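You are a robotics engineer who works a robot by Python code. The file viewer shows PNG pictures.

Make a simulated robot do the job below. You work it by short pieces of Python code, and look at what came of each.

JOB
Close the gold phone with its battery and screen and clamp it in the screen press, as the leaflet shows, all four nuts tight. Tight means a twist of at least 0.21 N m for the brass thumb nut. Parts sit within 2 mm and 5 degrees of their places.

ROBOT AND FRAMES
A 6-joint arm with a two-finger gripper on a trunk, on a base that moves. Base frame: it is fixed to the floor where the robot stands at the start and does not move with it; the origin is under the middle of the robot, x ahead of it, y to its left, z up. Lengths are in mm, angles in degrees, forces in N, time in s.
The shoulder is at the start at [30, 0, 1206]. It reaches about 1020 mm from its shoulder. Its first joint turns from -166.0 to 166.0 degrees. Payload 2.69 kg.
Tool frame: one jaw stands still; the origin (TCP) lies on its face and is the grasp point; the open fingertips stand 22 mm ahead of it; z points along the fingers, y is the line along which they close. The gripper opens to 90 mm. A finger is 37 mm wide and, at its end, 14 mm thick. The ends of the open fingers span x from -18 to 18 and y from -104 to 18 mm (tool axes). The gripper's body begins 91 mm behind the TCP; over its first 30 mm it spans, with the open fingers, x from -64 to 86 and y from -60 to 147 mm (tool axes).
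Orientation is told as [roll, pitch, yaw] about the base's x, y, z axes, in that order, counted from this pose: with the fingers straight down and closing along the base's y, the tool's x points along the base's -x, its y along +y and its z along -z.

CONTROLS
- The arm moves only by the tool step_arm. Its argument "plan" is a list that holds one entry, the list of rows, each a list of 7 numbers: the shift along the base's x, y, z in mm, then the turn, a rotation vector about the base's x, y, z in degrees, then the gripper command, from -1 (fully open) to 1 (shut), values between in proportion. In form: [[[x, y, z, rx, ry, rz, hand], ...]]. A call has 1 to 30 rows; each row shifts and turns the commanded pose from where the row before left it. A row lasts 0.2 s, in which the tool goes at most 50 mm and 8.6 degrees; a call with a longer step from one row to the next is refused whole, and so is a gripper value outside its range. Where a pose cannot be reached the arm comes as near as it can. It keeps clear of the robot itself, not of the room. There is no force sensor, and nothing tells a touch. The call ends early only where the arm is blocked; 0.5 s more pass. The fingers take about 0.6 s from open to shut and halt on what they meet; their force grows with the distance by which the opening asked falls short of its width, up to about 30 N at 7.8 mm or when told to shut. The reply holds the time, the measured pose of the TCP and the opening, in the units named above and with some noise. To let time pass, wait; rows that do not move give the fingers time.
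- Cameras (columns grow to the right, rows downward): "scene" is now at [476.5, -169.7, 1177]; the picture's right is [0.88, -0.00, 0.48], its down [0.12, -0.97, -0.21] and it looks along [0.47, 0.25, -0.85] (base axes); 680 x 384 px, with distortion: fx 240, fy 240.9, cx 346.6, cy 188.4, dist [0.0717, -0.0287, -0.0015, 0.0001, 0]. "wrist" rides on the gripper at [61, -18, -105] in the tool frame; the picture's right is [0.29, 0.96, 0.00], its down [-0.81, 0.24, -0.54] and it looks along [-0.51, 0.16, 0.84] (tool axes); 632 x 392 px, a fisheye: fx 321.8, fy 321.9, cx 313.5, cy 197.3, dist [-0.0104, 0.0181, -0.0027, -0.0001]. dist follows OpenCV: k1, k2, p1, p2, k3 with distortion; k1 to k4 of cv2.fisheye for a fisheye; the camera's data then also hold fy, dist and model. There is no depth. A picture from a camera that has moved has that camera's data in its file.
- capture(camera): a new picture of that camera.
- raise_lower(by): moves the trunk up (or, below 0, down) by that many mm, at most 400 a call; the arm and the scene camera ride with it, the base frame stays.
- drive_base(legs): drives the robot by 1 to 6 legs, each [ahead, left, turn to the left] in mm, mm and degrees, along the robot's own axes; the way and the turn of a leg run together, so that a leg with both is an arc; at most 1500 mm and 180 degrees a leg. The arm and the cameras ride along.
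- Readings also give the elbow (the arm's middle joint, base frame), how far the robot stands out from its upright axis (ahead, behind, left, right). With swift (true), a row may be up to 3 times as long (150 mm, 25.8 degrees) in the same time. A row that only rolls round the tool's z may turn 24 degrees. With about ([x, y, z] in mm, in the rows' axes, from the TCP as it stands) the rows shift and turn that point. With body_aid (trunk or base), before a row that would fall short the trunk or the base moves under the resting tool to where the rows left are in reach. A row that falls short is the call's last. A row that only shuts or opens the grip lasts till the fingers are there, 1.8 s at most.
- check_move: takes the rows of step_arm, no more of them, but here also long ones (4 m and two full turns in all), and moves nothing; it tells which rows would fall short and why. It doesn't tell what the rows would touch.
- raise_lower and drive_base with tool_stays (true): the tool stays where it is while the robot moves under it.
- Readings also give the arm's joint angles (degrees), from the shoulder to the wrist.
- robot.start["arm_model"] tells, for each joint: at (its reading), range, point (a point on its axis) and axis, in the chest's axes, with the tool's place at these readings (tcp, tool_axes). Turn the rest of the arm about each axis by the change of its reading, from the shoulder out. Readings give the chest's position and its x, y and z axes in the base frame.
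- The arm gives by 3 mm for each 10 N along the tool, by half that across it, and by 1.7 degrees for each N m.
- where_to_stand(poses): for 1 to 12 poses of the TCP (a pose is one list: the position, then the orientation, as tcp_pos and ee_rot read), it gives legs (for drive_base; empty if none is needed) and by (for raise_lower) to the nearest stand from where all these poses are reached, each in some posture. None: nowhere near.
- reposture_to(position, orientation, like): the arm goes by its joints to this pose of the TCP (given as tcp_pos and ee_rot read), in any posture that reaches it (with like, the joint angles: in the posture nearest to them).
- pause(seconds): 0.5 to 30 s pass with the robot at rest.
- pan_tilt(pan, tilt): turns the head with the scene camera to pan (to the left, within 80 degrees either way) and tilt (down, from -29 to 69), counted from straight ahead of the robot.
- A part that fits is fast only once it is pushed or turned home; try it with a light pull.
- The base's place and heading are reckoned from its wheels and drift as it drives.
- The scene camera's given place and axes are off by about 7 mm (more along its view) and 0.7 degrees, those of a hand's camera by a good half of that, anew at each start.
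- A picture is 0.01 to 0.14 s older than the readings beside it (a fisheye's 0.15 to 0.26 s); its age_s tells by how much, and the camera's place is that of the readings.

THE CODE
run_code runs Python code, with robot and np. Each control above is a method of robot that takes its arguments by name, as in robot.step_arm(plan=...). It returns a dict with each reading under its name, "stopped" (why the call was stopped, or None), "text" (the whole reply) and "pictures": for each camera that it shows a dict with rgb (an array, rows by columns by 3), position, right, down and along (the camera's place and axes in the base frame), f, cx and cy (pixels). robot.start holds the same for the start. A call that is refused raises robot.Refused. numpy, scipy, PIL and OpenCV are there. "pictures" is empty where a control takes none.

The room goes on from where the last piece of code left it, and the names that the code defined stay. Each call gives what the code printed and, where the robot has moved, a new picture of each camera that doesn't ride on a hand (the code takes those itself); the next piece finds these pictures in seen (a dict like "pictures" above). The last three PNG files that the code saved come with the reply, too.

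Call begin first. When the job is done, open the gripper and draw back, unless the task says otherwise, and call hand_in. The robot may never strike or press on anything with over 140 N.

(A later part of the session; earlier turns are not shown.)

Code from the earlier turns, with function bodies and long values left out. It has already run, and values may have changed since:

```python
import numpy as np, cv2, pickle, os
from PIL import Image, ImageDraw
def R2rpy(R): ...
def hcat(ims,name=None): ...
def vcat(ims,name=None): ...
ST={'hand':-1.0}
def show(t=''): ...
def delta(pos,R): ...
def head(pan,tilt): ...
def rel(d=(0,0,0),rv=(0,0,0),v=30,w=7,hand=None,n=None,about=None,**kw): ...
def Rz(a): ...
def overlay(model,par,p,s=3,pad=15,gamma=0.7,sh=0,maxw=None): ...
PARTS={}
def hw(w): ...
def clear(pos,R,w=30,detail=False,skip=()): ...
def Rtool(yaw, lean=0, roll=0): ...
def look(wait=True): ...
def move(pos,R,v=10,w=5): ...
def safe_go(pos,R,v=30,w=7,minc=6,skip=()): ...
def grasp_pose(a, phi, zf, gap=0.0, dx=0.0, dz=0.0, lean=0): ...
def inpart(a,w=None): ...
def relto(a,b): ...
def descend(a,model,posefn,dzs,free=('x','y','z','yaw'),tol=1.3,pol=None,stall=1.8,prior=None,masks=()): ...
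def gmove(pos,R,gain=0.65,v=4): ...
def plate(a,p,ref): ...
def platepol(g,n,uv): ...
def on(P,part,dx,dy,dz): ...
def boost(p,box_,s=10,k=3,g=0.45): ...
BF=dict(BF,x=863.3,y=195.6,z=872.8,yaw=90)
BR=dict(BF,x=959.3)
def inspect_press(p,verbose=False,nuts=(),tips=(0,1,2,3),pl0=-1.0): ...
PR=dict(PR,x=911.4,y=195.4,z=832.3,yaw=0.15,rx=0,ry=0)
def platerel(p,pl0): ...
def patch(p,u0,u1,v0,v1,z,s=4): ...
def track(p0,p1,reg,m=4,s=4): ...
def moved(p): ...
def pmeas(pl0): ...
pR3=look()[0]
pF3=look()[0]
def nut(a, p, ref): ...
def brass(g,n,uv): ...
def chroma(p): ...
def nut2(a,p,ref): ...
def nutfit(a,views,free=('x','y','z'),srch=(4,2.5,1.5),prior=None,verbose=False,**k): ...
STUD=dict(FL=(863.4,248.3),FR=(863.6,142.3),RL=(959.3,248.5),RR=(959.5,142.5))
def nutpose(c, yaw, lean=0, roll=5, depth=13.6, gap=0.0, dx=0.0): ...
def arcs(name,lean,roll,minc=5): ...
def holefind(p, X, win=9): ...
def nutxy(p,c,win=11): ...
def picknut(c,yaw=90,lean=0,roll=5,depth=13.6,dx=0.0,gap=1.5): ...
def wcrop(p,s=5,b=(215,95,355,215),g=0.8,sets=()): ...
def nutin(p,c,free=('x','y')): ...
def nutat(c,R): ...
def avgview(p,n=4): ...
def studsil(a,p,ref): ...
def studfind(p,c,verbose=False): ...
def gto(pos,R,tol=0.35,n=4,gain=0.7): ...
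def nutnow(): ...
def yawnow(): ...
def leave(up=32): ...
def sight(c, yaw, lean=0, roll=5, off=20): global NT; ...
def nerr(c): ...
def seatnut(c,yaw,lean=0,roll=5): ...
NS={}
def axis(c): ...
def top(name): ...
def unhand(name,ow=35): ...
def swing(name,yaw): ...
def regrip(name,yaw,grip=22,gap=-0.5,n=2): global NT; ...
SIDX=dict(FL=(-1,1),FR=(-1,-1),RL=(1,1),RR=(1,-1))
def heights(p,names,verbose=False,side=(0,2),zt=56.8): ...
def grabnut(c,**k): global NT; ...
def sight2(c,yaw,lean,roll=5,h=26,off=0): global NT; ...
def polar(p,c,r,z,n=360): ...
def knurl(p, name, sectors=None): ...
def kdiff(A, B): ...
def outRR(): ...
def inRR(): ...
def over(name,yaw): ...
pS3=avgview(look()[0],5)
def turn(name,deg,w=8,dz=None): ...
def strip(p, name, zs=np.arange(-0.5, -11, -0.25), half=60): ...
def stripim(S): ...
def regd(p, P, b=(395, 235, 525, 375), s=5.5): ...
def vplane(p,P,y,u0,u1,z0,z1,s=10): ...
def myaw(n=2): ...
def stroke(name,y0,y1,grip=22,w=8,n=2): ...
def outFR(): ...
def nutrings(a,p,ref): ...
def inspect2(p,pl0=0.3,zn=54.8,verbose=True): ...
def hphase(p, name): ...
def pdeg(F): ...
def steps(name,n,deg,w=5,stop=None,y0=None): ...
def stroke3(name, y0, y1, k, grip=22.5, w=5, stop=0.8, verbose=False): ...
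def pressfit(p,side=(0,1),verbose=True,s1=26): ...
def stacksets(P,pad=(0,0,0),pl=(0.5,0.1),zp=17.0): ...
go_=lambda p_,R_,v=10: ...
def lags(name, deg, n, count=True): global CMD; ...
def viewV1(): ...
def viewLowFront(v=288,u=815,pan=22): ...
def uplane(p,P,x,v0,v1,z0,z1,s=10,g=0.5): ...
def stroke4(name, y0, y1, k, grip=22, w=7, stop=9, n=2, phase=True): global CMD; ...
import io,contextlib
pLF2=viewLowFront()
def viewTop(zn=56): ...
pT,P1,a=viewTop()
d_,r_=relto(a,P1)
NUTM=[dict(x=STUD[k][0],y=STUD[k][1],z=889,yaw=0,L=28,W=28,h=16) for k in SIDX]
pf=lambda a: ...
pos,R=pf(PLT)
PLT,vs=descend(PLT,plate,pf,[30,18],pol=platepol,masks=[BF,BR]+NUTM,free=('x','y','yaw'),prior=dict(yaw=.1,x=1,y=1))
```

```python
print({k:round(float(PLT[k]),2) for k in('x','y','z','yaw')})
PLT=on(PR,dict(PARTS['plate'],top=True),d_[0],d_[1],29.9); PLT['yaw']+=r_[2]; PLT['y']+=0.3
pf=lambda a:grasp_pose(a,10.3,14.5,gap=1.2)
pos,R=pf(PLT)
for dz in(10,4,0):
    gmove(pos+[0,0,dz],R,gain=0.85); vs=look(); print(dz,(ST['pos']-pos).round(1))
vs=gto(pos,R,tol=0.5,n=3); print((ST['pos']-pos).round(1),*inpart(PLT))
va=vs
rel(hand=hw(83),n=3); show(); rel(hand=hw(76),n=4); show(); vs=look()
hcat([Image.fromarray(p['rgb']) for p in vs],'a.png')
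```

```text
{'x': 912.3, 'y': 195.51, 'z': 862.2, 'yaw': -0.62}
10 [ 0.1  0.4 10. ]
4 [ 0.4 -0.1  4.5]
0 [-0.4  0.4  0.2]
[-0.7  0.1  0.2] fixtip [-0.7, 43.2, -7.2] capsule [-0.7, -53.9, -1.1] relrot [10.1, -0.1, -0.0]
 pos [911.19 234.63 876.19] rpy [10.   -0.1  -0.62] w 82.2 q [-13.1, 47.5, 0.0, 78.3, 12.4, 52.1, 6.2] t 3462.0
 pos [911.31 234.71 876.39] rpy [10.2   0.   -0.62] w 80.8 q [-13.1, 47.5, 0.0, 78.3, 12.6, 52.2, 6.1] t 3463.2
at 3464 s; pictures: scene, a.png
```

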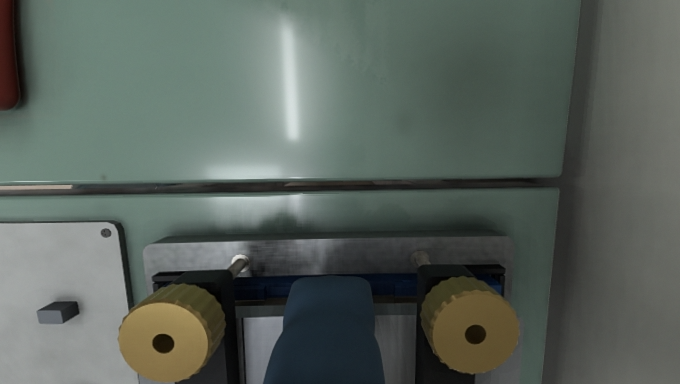

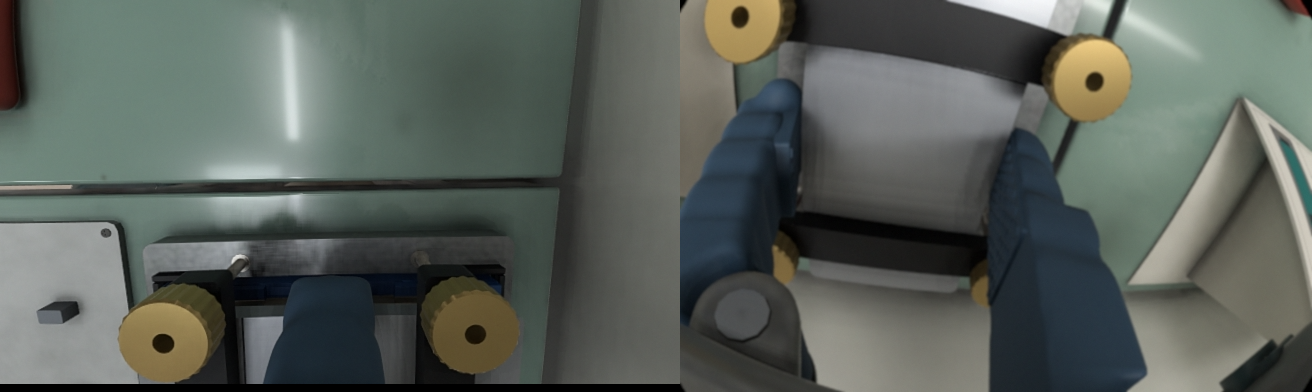

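```python
pg=avgview(look()[0],4); p0=ST['pos'].copy(); print(p0.round(2))
rel([0,0,-1.0],n=1); rel([0,3.6,0],n=4); vs=look(); print((ST['pos']-p0).round(2))
pg2=avgview(vs[0],4)
vcat([boost(x,(130,265,540,330),4,k=2.5,g=0.45) for x in (pg,pg2)],'a.png')
```

```text
[911.63 234.85 876.37]
[0.48 2.28 0.03]
at 3466 s; pictures: scene, a.png
```

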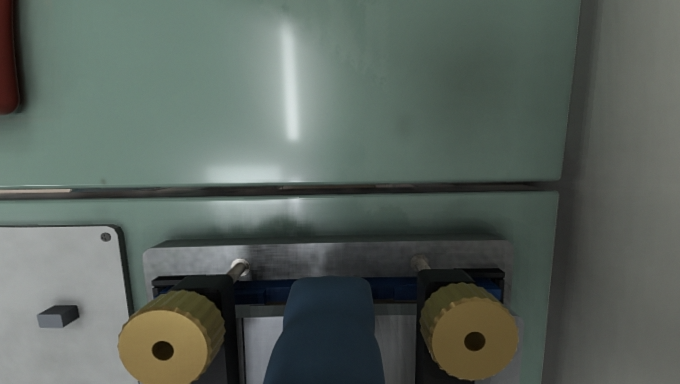

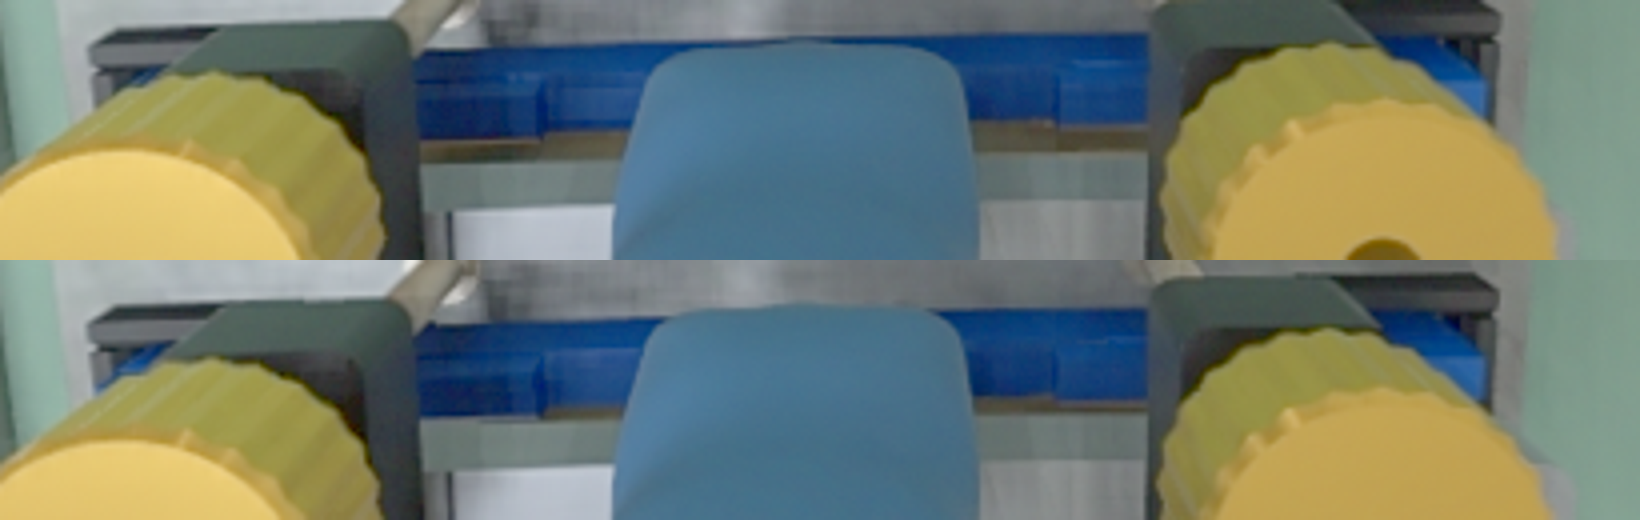

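```python
rel([0,1.0,0],n=2); vs=look(); print('slid',(ST['pos']-p0).round(2),ST['rpy'])
rel([0,-1.0,1.0],n=1); vs=look(); print('eased',(ST['pos']-p0).round(2))
rel([0,0,3.0],n=3); vs=look(); print('lifted',(ST['pos']-p0).round(2),ST['w'],ST['rpy']); pg3=avgview(vs[0],3)
vcat([boost(x,(130,265,540,330),4,k=2.5,g=0.45) for x in (pg2,pg3)],'a.png')
```

```text
slid [0.7  3.5  0.15] [10.1   0.   -0.62]
eased [0.71 3.59 0.23]
lifted [1.27 4.61 0.98] 80.8 [10.5   0.1  -0.62]
at 3469 s; pictures: scene, a.png
```

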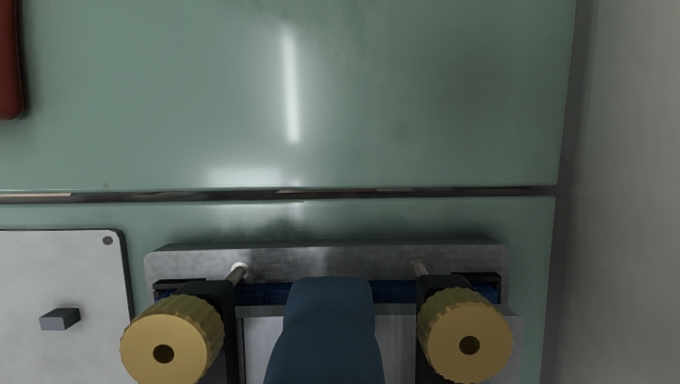

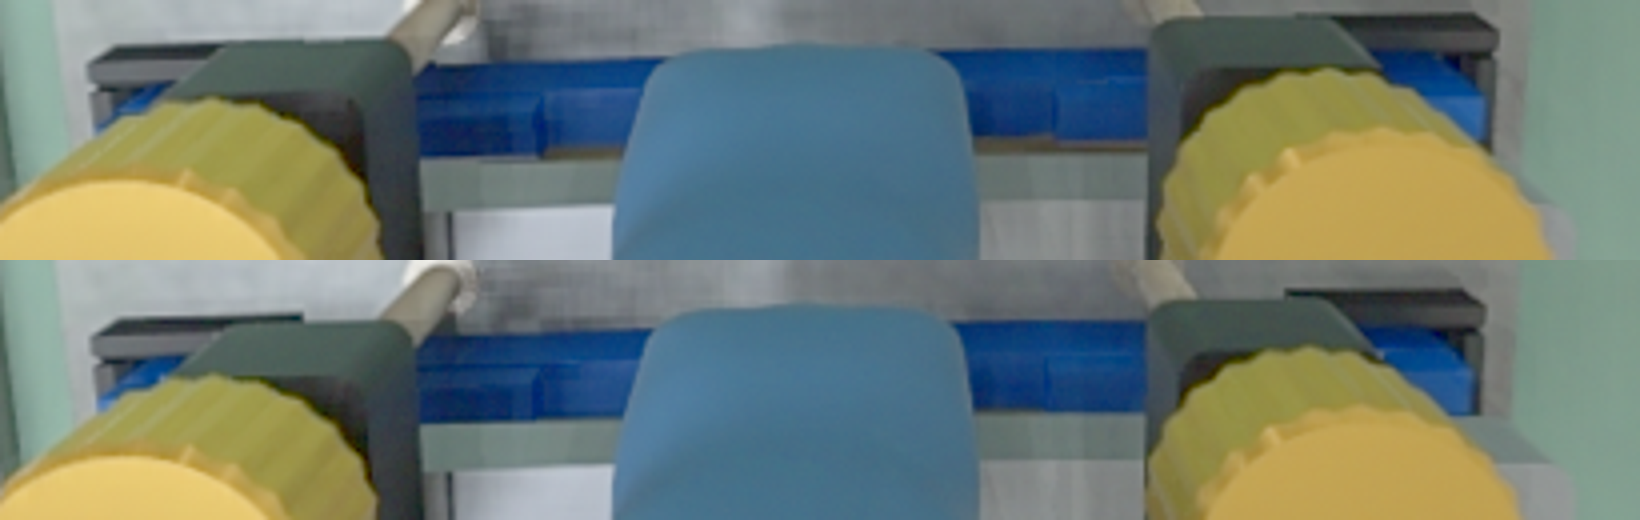

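```python
rel([0,0,0.8],n=1); look()
Rt=Rz(0.75)@Rtool(-0.62,0,10.2); ctr0=p0+Rz(-0.62)@[0,-38.7,0]; print('plate centre at grip',ctr0[:2].round(1))
tgt_=ctr0+[-0.45,-0.25,0]+Rz(0.13)@[0,38.7,0]
for i in range(6):
    vs=look(); d,rv=delta(tgt_,Rt); d[2]=0; print(i,(ST['pos']-tgt_).round(2),ST['rpy'])
    if np.abs(d).max()<0.35 and abs(rv[2])<0.3: break
    rel(d*(0.9 if i==0 else 0.7),[0,0,rv[2]*0.7],v=1.5)
```

```text
plate centre at grip [911.2 196.1]
0 [1.31 4.15 1.54] [10.5   0.1  -0.62]
1 [0.75 1.61 1.83] [10.9   0.   -0.22]
2 [-0.13 -0.66  1.81] [10.9   0.1  -0.12]
3 [-0.04 -0.22  1.74] [10.9   0.2   0.28]
at 3473 s; pictures: scene
```

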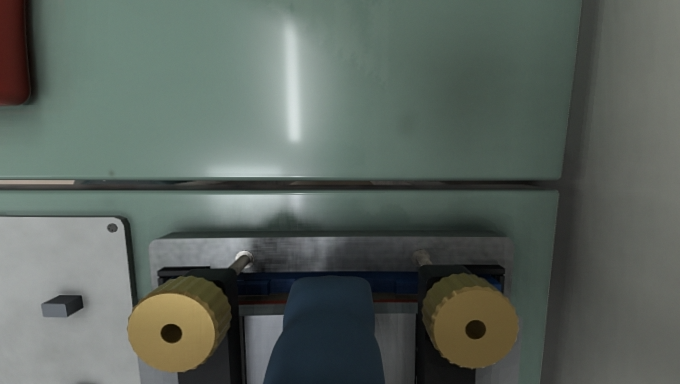

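```python
rel([0,0,-3.8],n=3); show()
rel(hand=hw(87.5),n=4); show()
rel([0,1.5,2],n=2); rel([0,0,10],v=3); rel([0,0,50],v=12); show()
import inspect
```

```text
pos [911.31 235.73 878.29] rpy [10.5  -0.    0.38] w 80.3 q [-13.0, 47.4, 0.0, 78.5, 12.9, 52.3, 4.7] t 3473.5
 pos [911.12 233.73 876.89] rpy [10.5  -0.    0.38] w 87.5 q [-12.9, 47.5, 0.0, 78.3, 12.9, 52.4, 4.7] t 3474.7
 pos [910.52 235.89 938.59] rpy [10.4   0.    0.38] w 87.5 q [-13.0, 43.1, 0.0, 76.2, 11.9, 58.7, 6.5] t 3478.1
at 3478 s; pictures: scene
```

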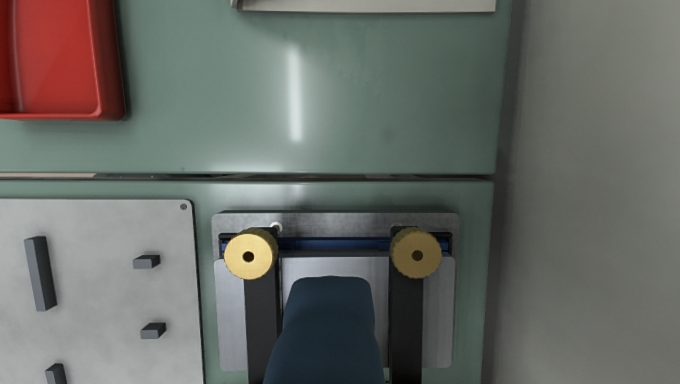

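```python
p,P1,a=viewTop(); pT9=p
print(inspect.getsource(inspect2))
```

```text
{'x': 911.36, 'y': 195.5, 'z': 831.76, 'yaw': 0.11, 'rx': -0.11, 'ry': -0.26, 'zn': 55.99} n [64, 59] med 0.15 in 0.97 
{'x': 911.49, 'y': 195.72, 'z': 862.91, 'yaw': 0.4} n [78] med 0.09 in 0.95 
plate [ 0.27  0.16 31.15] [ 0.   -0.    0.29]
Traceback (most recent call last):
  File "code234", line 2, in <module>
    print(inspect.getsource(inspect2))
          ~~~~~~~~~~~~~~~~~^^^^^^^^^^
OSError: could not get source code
at 3486 s; pictures: scene
```

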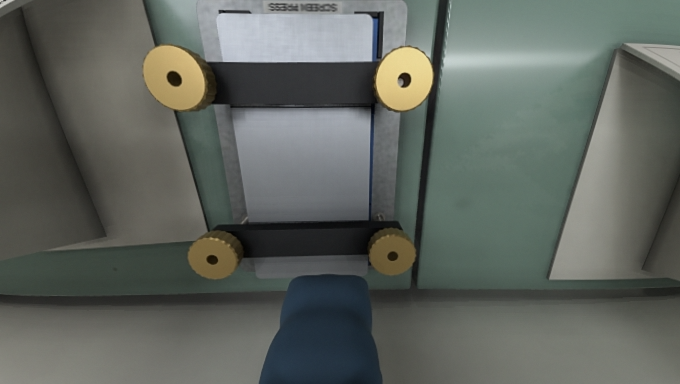

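```python
safe_go([880,245,945],Rtool(90)); safe_go([780,265,935],Rtool(90))
p=viewLowFront(); pLF9=p
im=uplane(p,PR,-48,-80,80,-20,68,10); im.save('lf9.png')
Image.fromarray(np.clip(p['rgb'],0,255).astype(np.uint8)).save('lf9raw.png'); show()
```

```text
pos [777.61 266.89 935.49] rpy [-0.1   0.1  90.18] w 5.9 q [-23.8, 30.0, 0.0, 100.2, -0.3, 49.6, -66.4] t 3500.4
at 3500 s; pictures: scene, lf9.png, lf9raw.png
```

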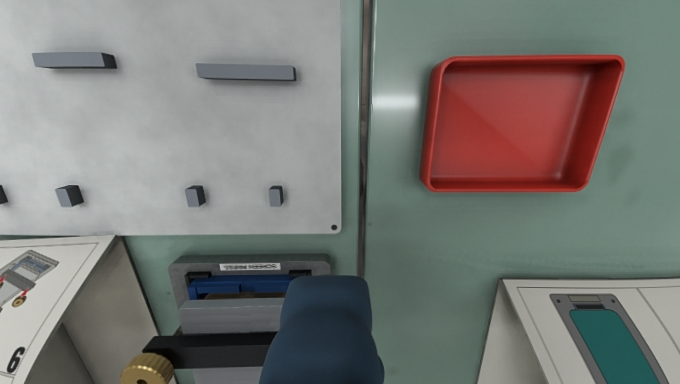

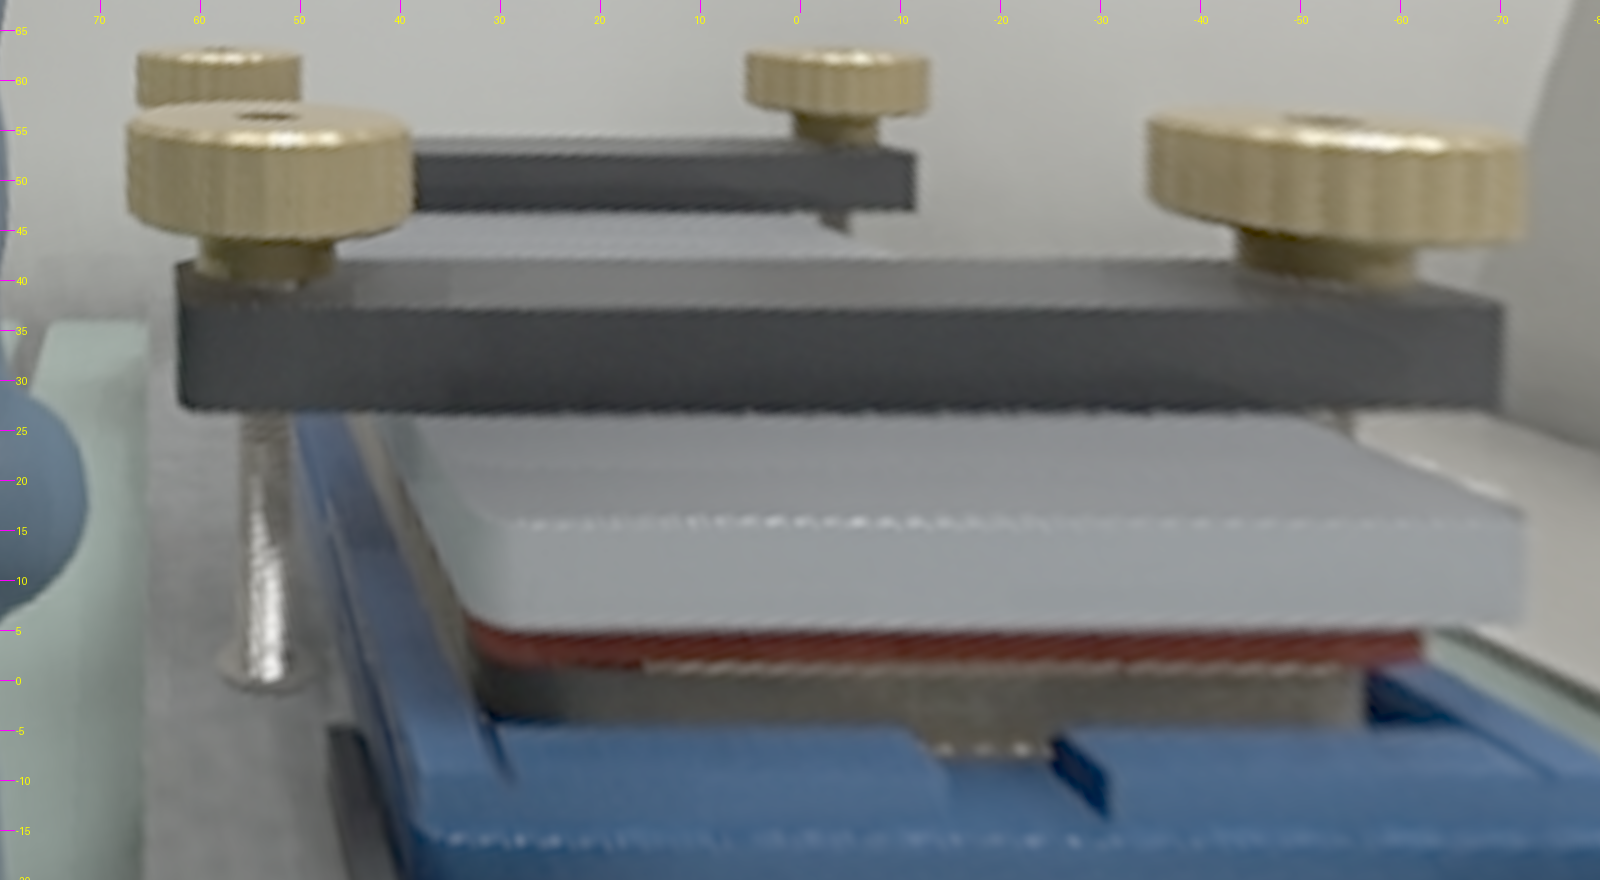

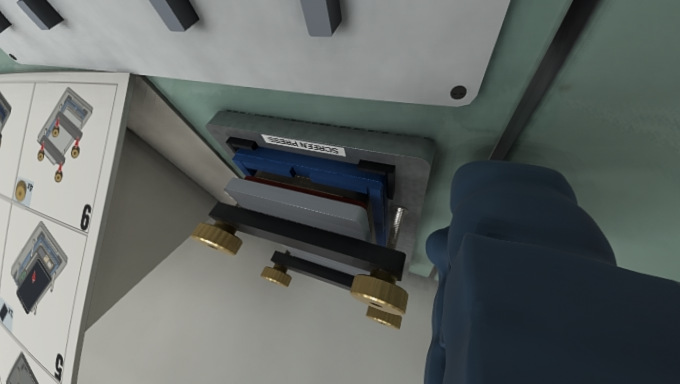

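```python
import glob,re
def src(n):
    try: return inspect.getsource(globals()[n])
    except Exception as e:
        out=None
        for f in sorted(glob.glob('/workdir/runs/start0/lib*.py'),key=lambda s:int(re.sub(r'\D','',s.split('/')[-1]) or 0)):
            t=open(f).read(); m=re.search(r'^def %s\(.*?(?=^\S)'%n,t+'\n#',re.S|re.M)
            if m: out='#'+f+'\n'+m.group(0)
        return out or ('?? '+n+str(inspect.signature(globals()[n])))
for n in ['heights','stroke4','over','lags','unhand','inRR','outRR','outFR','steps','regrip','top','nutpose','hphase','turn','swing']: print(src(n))
for n in ['pS2','pS3','pF3','pR3']:
    q=globals()[n]; print(n,{k:np.round(v,2) for k,v in q.items() if k in('position','along','right')})
print(NS)
```

```text
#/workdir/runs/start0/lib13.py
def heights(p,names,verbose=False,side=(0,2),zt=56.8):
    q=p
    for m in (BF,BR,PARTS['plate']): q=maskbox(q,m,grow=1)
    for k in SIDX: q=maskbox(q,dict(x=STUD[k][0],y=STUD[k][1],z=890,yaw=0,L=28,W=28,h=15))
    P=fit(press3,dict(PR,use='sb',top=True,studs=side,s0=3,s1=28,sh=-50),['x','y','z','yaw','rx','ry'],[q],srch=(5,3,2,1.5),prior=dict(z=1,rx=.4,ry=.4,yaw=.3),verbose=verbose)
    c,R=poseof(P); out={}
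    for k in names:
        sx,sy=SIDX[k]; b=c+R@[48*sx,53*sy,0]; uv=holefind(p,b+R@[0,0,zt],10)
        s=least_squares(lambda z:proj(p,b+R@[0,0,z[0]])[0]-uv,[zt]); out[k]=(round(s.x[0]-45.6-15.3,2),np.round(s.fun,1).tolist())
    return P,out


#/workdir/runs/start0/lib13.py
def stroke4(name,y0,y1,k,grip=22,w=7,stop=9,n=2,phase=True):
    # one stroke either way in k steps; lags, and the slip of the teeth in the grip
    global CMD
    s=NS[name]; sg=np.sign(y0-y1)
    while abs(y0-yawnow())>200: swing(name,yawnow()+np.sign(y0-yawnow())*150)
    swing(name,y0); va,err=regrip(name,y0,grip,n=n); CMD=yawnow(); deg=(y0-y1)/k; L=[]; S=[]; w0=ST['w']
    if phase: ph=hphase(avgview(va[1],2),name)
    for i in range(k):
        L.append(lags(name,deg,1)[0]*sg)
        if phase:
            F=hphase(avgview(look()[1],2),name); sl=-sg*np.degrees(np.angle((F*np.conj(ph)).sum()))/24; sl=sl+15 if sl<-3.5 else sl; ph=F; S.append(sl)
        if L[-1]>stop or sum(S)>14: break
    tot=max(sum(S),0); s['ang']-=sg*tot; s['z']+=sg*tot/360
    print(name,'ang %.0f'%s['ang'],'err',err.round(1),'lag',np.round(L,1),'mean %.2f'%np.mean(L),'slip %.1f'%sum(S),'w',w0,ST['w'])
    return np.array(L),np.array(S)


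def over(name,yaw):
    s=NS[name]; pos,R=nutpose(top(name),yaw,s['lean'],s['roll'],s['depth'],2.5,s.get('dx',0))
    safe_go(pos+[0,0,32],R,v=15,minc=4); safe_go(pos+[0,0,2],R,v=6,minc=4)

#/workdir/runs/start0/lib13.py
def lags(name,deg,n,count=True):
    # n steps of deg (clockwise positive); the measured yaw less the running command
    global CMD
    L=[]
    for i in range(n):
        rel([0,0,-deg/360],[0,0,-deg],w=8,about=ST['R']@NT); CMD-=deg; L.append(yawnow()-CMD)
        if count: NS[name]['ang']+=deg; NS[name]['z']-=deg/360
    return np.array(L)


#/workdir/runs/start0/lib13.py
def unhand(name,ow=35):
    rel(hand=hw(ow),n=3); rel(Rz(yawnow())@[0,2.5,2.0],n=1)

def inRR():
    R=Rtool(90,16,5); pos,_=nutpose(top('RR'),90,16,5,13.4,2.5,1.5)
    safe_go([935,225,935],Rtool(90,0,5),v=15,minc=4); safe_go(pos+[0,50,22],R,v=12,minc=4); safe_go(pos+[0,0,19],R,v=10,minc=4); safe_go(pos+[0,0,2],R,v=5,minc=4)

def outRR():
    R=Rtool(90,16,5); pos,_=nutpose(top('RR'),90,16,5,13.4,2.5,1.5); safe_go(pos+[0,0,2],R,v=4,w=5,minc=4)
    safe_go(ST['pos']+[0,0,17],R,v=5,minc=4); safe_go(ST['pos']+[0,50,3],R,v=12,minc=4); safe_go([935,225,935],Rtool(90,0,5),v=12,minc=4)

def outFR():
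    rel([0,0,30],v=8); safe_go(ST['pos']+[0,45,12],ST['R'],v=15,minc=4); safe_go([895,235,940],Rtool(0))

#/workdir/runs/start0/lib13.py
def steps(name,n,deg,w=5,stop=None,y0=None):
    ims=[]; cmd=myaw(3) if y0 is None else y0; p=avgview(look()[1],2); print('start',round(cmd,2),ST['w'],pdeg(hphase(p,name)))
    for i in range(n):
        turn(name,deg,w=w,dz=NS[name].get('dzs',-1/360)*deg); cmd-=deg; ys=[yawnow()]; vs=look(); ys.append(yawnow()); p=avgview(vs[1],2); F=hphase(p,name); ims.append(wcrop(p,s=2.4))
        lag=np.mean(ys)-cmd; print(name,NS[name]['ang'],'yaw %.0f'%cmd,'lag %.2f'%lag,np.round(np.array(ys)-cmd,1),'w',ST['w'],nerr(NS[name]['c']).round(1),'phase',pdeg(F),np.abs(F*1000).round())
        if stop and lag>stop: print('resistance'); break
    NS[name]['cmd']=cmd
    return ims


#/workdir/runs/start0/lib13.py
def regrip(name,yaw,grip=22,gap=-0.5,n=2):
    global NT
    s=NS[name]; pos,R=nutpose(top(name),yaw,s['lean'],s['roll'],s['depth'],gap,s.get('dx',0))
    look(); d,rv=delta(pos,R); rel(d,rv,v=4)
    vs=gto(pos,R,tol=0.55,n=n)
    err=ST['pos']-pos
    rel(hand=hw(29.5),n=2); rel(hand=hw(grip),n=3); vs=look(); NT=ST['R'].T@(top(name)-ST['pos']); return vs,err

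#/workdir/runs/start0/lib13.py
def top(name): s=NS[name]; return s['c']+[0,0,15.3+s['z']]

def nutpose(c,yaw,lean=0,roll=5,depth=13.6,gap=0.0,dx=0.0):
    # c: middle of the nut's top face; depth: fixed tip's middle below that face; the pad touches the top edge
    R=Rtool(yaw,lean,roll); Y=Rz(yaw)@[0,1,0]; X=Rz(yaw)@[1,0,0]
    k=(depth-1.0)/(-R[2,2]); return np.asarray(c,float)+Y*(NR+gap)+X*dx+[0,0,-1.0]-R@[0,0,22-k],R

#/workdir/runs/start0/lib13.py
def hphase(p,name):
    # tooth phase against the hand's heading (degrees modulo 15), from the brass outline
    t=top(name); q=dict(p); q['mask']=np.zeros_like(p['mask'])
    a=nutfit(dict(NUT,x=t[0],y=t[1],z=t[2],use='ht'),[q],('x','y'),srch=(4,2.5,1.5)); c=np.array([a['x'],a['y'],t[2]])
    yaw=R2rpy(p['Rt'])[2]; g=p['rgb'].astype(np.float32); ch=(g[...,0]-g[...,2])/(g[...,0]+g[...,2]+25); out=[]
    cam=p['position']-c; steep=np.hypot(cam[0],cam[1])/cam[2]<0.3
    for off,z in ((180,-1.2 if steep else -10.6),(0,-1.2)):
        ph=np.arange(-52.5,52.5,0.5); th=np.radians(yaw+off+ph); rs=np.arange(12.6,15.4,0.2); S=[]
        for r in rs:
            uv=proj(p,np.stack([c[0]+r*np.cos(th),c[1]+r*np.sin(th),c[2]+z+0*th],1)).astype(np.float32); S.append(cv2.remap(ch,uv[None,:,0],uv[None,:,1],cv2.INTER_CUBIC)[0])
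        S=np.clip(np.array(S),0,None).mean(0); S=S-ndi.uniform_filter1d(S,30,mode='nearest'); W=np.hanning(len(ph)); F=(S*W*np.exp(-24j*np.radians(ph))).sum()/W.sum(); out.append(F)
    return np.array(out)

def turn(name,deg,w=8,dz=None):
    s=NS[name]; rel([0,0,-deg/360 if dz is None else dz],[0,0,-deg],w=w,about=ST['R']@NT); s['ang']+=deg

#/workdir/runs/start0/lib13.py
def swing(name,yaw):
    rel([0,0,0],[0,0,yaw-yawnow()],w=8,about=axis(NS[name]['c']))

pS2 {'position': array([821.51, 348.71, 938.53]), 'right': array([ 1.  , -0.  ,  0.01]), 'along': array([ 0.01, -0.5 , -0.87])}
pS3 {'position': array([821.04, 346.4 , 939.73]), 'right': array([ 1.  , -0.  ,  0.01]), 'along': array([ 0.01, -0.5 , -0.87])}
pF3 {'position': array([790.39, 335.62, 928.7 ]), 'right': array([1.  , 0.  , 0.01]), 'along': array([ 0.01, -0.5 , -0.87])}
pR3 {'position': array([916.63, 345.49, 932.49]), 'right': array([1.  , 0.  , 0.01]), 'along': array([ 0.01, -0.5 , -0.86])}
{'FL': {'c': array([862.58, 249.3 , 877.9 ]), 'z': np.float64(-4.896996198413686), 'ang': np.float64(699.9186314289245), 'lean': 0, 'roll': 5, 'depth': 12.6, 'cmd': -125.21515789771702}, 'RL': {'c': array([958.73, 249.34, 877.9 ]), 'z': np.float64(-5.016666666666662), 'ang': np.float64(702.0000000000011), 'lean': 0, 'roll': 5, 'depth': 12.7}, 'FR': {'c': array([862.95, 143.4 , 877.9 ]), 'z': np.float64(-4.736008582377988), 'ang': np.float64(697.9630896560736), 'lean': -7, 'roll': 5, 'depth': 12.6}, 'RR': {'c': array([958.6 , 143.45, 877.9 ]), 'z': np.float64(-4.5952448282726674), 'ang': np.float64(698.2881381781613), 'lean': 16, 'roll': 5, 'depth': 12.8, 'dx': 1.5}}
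at 3500 s; pictures: none, as the robot has not moved
```

```python
def viewLeft(u=815,v=284,z=868):
    rel(hand=hw(6),n=2); head(0,18)
    safe_go([u-10,v,930],Rtool(0),v=15); head(0,30); move([u,v,z],Rtool(0),v=8); p=avgview(look()[0],8)
    move([u-10,v,930],Rtool(0),v=10); head(0,18); return p
print(R2rpy(pS3['Rt']), pS3.get('tcp'), [k for k in pS3])
print(R2rpy(pR3['Rt']), R2rpy(pF3['Rt']))
```

```text
[ 0.2  -0.   -0.22] [814.16 283.04 868.13] ['position', 'right', 'down', 'along', 'f', 'cx', 'cy', 'fy', 'dist', 'model', 'age_s', 'rgb', 'raw', 'tcp', 'Rt', 'cam', 'head', 'q', 'w', 'mask']
[-0.1   0.1   0.08] [ 0.1   0.   -0.02]
at 3500 s; pictures: none, as the robot has not moved
```

```python
pS9=viewLeft(); show()
ims=[]
for q in (pS3,pS9):
    P,o=heights(q,['FL'],zt=56.2); print(o); ims.append(vplane(q,P,36.5,-90,85,5,35,9))
vcat(ims,'s9.png')
```

```text
pos [804.67 284.81 930.99] rpy [-0.2  -0.2  -0.02] w 5.9 q [-24.3, 34.2, 0.0, 93.6, -0.2, 51.9, 24.4] t 3511.1
{'FL': (np.float64(-5.6), [0.2, -0.1])}
{'FL': (np.float64(-5.45), [0.3, -0.1])}
at 3511 s; pictures: scene, s9.png
```

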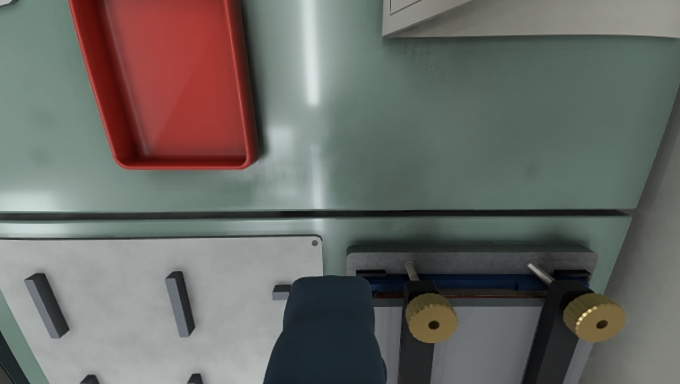

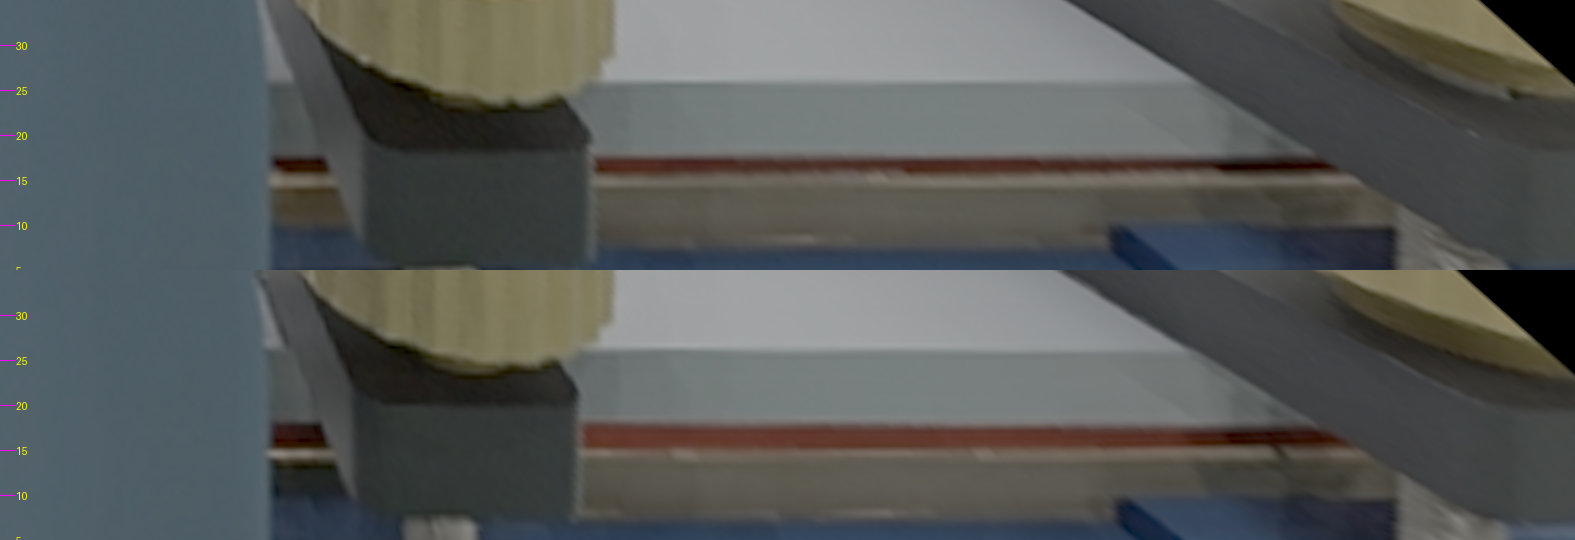

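```python
print(BF,BR,PARTS['plate'],PARTS.get('pad'),PR, pLF9['position'])
def overlay_bars(p,P,name,box,s=4):
    pass
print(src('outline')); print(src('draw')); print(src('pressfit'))
im=uplane(pLF9,PR,-48-BF['W']/2 if BF['W']<BF['L'] else -48-BF['L']/2,-75,75,15,60,10); im.save('bf.png')
```

```text
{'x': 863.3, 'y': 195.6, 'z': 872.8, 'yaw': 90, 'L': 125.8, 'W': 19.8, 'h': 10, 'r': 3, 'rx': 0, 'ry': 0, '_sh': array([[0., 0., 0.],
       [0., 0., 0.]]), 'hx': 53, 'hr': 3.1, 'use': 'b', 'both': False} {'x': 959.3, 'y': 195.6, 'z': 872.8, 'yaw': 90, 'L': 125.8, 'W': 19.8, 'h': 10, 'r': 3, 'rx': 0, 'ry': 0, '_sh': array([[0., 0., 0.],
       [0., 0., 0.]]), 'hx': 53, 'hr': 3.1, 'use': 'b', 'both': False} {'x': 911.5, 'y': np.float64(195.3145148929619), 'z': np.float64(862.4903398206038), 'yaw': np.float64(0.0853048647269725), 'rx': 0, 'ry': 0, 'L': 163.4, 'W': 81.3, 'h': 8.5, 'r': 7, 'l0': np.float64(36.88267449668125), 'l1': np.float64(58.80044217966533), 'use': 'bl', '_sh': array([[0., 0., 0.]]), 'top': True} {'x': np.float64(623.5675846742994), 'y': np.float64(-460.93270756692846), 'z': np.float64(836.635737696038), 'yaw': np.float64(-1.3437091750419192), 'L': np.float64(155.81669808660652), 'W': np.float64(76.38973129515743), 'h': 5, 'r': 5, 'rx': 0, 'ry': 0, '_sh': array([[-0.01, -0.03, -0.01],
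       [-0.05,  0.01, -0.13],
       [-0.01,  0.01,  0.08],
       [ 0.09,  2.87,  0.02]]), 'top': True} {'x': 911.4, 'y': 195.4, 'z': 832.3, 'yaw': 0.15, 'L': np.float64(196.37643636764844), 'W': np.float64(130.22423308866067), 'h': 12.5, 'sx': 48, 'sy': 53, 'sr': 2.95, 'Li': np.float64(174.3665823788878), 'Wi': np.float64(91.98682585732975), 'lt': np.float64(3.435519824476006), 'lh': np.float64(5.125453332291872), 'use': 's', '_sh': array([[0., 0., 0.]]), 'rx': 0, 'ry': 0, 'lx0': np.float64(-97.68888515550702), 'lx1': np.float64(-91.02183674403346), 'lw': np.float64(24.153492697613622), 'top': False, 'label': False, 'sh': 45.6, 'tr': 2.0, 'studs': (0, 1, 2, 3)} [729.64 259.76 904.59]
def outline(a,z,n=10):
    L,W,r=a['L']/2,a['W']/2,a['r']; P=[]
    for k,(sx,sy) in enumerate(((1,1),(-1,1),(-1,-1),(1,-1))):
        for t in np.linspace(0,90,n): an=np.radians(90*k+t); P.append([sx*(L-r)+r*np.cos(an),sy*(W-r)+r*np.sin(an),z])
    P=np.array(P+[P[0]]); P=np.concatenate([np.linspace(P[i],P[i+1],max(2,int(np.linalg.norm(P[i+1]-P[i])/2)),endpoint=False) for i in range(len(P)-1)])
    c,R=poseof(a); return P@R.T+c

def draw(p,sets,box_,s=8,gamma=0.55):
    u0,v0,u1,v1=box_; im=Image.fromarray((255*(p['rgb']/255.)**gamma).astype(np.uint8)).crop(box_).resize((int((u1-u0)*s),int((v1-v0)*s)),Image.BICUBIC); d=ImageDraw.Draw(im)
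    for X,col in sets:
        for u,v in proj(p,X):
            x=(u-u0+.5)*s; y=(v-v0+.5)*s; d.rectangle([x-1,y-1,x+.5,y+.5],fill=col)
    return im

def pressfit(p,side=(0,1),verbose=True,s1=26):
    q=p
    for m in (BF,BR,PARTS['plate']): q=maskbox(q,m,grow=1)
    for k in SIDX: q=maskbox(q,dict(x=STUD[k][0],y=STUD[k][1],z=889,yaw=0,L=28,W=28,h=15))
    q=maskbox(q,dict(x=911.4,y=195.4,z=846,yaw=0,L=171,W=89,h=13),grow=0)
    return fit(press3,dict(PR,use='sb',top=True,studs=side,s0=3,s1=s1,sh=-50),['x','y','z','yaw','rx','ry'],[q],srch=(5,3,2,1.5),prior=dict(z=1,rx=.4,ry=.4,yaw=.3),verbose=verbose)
at 3511 s; pictures: bf.png
```

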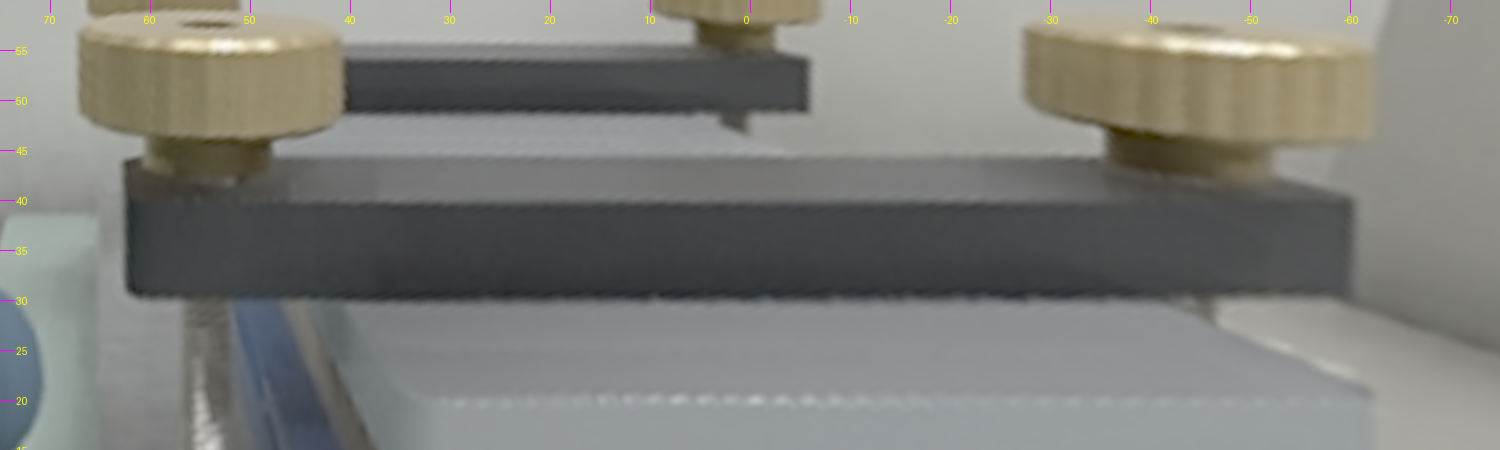

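```python
ims=[]
for q in (pS3,pS9):
    P,o=heights(q,['FL'],zt=56.2); print({k:round(P[k],2) for k in ('x','y','z','yaw','rx','ry')}); ims.append(vplane(q,P,62.9,-75,75,15,60,10))
vcat(ims,'s9.png')
```

```text
{'x': np.float64(911.52), 'y': np.float64(195.53), 'z': np.float64(832.39), 'yaw': np.float64(0.14), 'rx': np.float64(0.07), 'ry': np.float64(0.08)}
{'x': np.float64(911.79), 'y': np.float64(195.07), 'z': np.float64(832.72), 'yaw': np.float64(0.17), 'rx': np.float64(0.03), 'ry': np.float64(0.01)}
at 3511 s; pictures: s9.png
```

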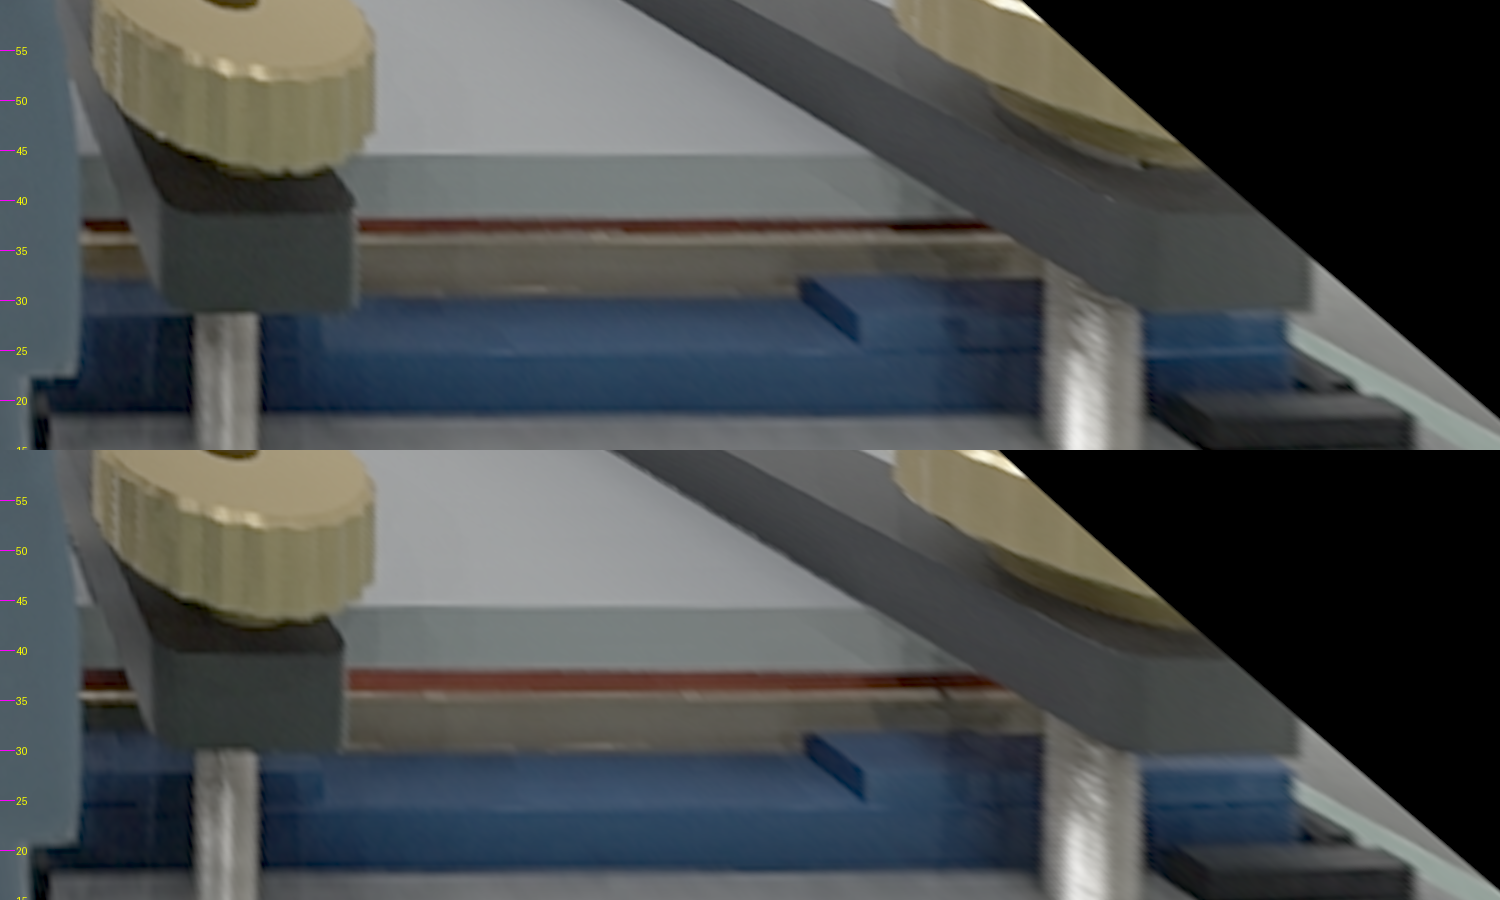

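```python
open('/workdir/runs/start0/lib14.py','w').write('''
RANGE={'FL':(125,-125),'RL':(112,-12),'FR':(-36,-98),'RR':(100,80)}
def enter(name,yaw=None):
    rel(hand=hw(35),n=2); head(0,18)
    if name=='FL': y=60 if yaw is None else yaw; safe_go([845,255,938],Rtool(y,0,5),v=20); over('FL',y)
    if name=='RL': y=90 if yaw is None else yaw; safe_go([930,250,940],Rtool(y,0,5),v=20); over('RL',y)
    if name=='FR': safe_go([895,235,940],Rtool(0),v=20); safe_go([875,195,940],Rtool(-60,-7,5),v=20); over('FR',-60)
    if name=='RR': inRR()
def leave(name):
    if name in('FL','RL'): rel([0,0,35],v=8)
    if name=='FR': outFR()
    if name=='RR': outRR()
def advance(name,target,grip=22,per=31,stop=1.2,phase=True):
    out=[]
    while target-NS[name]['ang']>4:
        a,b=RANGE[name]; rem=target-NS[name]['ang']; ns=int(np.ceil(rem/(a-b)-0.08)); deg=min(rem/max(ns,1),a-b); mid=(a+b)/2
        L,S=stroke4(name,mid+deg/2,mid-deg/2,int(np.ceil(deg/per)),grip=grip,stop=stop,phase=phase); unhand(name); out.append((L,S))
        if L[-1]>stop or sum(S)>10: print('halt'); break
    return out
''')
exec(open('/workdir/runs/start0/lib14.py').read())
enter('FL',85); advance('FL',1030,per=55); leave('FL')
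enter('RL'); advance('RL',1030,per=55); leave('RL'); show()
```

```text
FL ang 865 err [-0.2  0.3 -0.5] lag [-0.4 -0.2 -0.2 -0.3] mean -0.27 slip 0.4 w 26.4 26.4
FL ang 1030 err [-0.7 -0.7  0.4] lag [ 0.3  0.1  0.2 -0.1] mean 0.12 slip 0.2 w 27.6 26.9
RL ang 810 err [ 0.  -0.2 -0.5] lag [-0.2 -0.2] mean -0.20 slip 0.9 w 26.6 26.6
RL ang 919 err [-0.5  0.2  0. ] lag [-0.5 -0.2] mean -0.36 slip 1.1 w 27.0 27.0
RL ang 1024 err [-0.1  0.2 -0.4] lag [-0.3 -0.  -0.3] mean -0.17 slip 6.2 w 26.9 26.6
RL ang 1030 err [0.  0.2 0.1] lag [0.2] mean 0.15 slip -0.2 w 26.5 26.5
 pos [947.78 260.06 933.39] rpy [ 5.   -0.2  46.98] w 35.2 q [-16.2, 53.6, 0.0, 56.4, 4.7, 72.3, -32.5] t 3612.1
at 3612 s; pictures: scene
```

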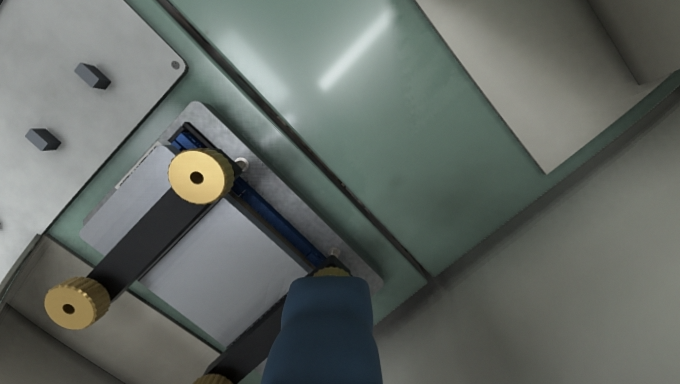

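```python
enter('RR'); advance('RR',1030,per=31); leave('RR'); show()
enter('FR'); advance('FR',1030,per=31); leave('FR'); show()
```

```text
RR ang 717 err [ 0.3 -0.6 -0. ] lag [-0.4] mean -0.39 slip 1.0 w 26.6 26.6
RR ang 736 err [-0.2  0.2 -0.5] lag [0.3] mean 0.28 slip 0.7 w 26.8 26.8
RR ang 755 err [-0.2 -0.4  0.4] lag [-0.1] mean -0.08 slip 0.1 w 26.8 26.8
RR ang 775 err [-0.5  0.2  0.3] lag [0.4] mean 0.43 slip 0.1 w 26.2 26.2
RR ang 793 err [-0.6 -0.2  0.4] lag [0.2] mean 0.24 slip 1.3 w 27.0 27.0
RR ang 810 err [ 0.3  0.  -0.2] lag [0.1] mean 0.15 slip 3.0 w 26.5 26.5
RR ang 830 err [-0.2  0.   0.4] lag [0.] mean 0.00 slip -0.2 w 27.0 27.0
RR ang 849 err [ 0.1 -0.1 -0.1] lag [0.5] mean 0.50 slip 0.6 w 27.3 27.3
RR ang 868 err [-0.3  0.7  0.5] lag [0.2] mean 0.20 slip 0.8 w 26.3 26.3
RR ang 888 err [-0.1 -0.5 -0.7] lag [0.2] mean 0.20 slip 0.3 w 26.8 26.8
RR ang 905 err [-0.2 -0.4 -0.3] lag [0.3] mean 0.33 slip 0.6 w 26.9 26.9
RR ang 922 err [0.1 0.2 0.1] lag [0.2] mean 0.21 slip 0.8 w 26.4 26.4
RR ang 940 err [-0.4 -0.2 -0.4] lag [-0.5] mean -0.46 slip 0.5 w 27.5 27.5
RR ang 957 err [ 0.1 -0.7  0.2] lag [0.1] mean 0.14 slip 1.2 w 27.0 26.2
RR ang 975 err [-0.1 -0.4 -0.3] lag [0.3] mean 0.34 slip 0.2 w 26.7 26.7
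RR ang 991 err [ 0.1 -0.4 -0.1] lag [-0.3] mean -0.28 slip 2.0 w 26.6 26.6
RR ang 1010 err [ 0.1  0.  -0. ] lag [-0.1] mean -0.08 slip 0.9 w 26.4 26.4
RR ang 1029 err [ 0.1 -0.9 -0. ] lag [0.4] mean 0.40 slip 0.9 w 26.9 27.3
 pos [936.61 223.93 934.89] rpy [ 4.8   0.1  90.18] w 35.1 q [-14.7, 51.2, 0.0, 60.9, 1.2, 72.4, -75.9] t 3784.0
FR ang 753 err [-0.  -0.1  0.2] lag [-0.4 -0.4] mean -0.40 slip -0.9 w 26.4 26.4
FR ang 809 err [-0.   0.  -0.5] lag [0.4 0. ] mean 0.20 slip -0.7 w 26.6 26.6
FR ang 863 err [ 0.1  0.5 -0.5] lag [-0.1 -0.3] mean -0.20 slip 1.2 w 27.0 27.0
FR ang 919 err [-0.3  0.6  0.1] lag [-0.3 -0.4] mean -0.34 slip -0.3 w 27.2 27.2
FR ang 974 err [0.1 0.4 0.2] lag [-0.4 -0.4] mean -0.39 slip 0.4 w 26.8 26.8
FR ang 1024 err [-0.1  0.1  0.3] lag [-0.  -0.2] mean -0.11 slip 5.7 w 26.5 26.2
FR ang 1030 err [0.3 0.  0.2] lag [0.2] mean 0.17 slip -0.4 w 26.3 26.3
 pos [893.7  235.32 940.29] rpy [ 0.1   0.4  -0.02] w 34.5 q [-16.9, 42.3, 0.0, 76.8, 0.2, 61.0, 16.8] t 3868.2
at 3868 s; pictures: scene
```

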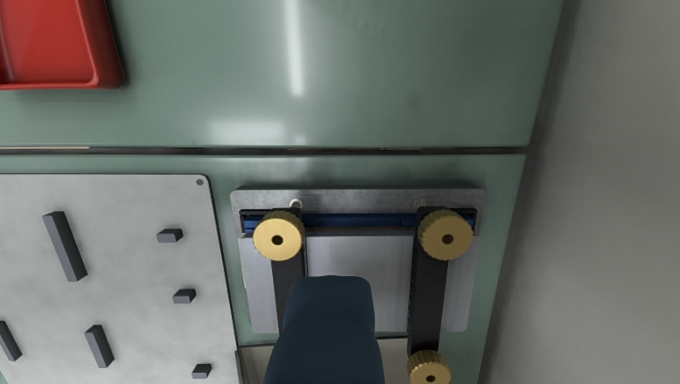

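```python
CH=[]
def check(tag):
    rel(hand=hw(6),n=2); head(0,18)
    if ST['pos'][2]<925: raise RuntimeError('low')
    safe_go([850,255,940],Rtool(0 if yawnow()<45 else 45),v=20)
    a=viewLeft(); safe_go([780,265,935],Rtool(90),v=20); b=viewLowFront(); CH.append((tag,a,b,{k:round(NS[k]['ang']) for k in NS})); showch()
def showch(idx=(0,-1)):
    ims=[]
    for i in idx:
        t,a,b,ang=CH[i]; P,o=heights(a,['FL'],zt=55); print(t,ang,o); ims.append(vplane(a,P,36.5,-80,80,8,32,10))
    for i in idx:
        t,a,b,ang=CH[i]; ims.append(uplane(b,PR,-48,-80,80,-8,22,10))
    vcat(ims,'chk.png')
CH.append(('700',pS9,pLF9,{}))
check('1030')
```

```text
700 {} {'FL': (np.float64(-5.45), [0.3, -0.1])}
1030 {'FL': 1030, 'RL': 1030, 'FR': 1030, 'RR': 1029} {'FL': (np.float64(-5.43), [1.8, -0.7])}
at 3895 s; pictures: scene, chk.png
```

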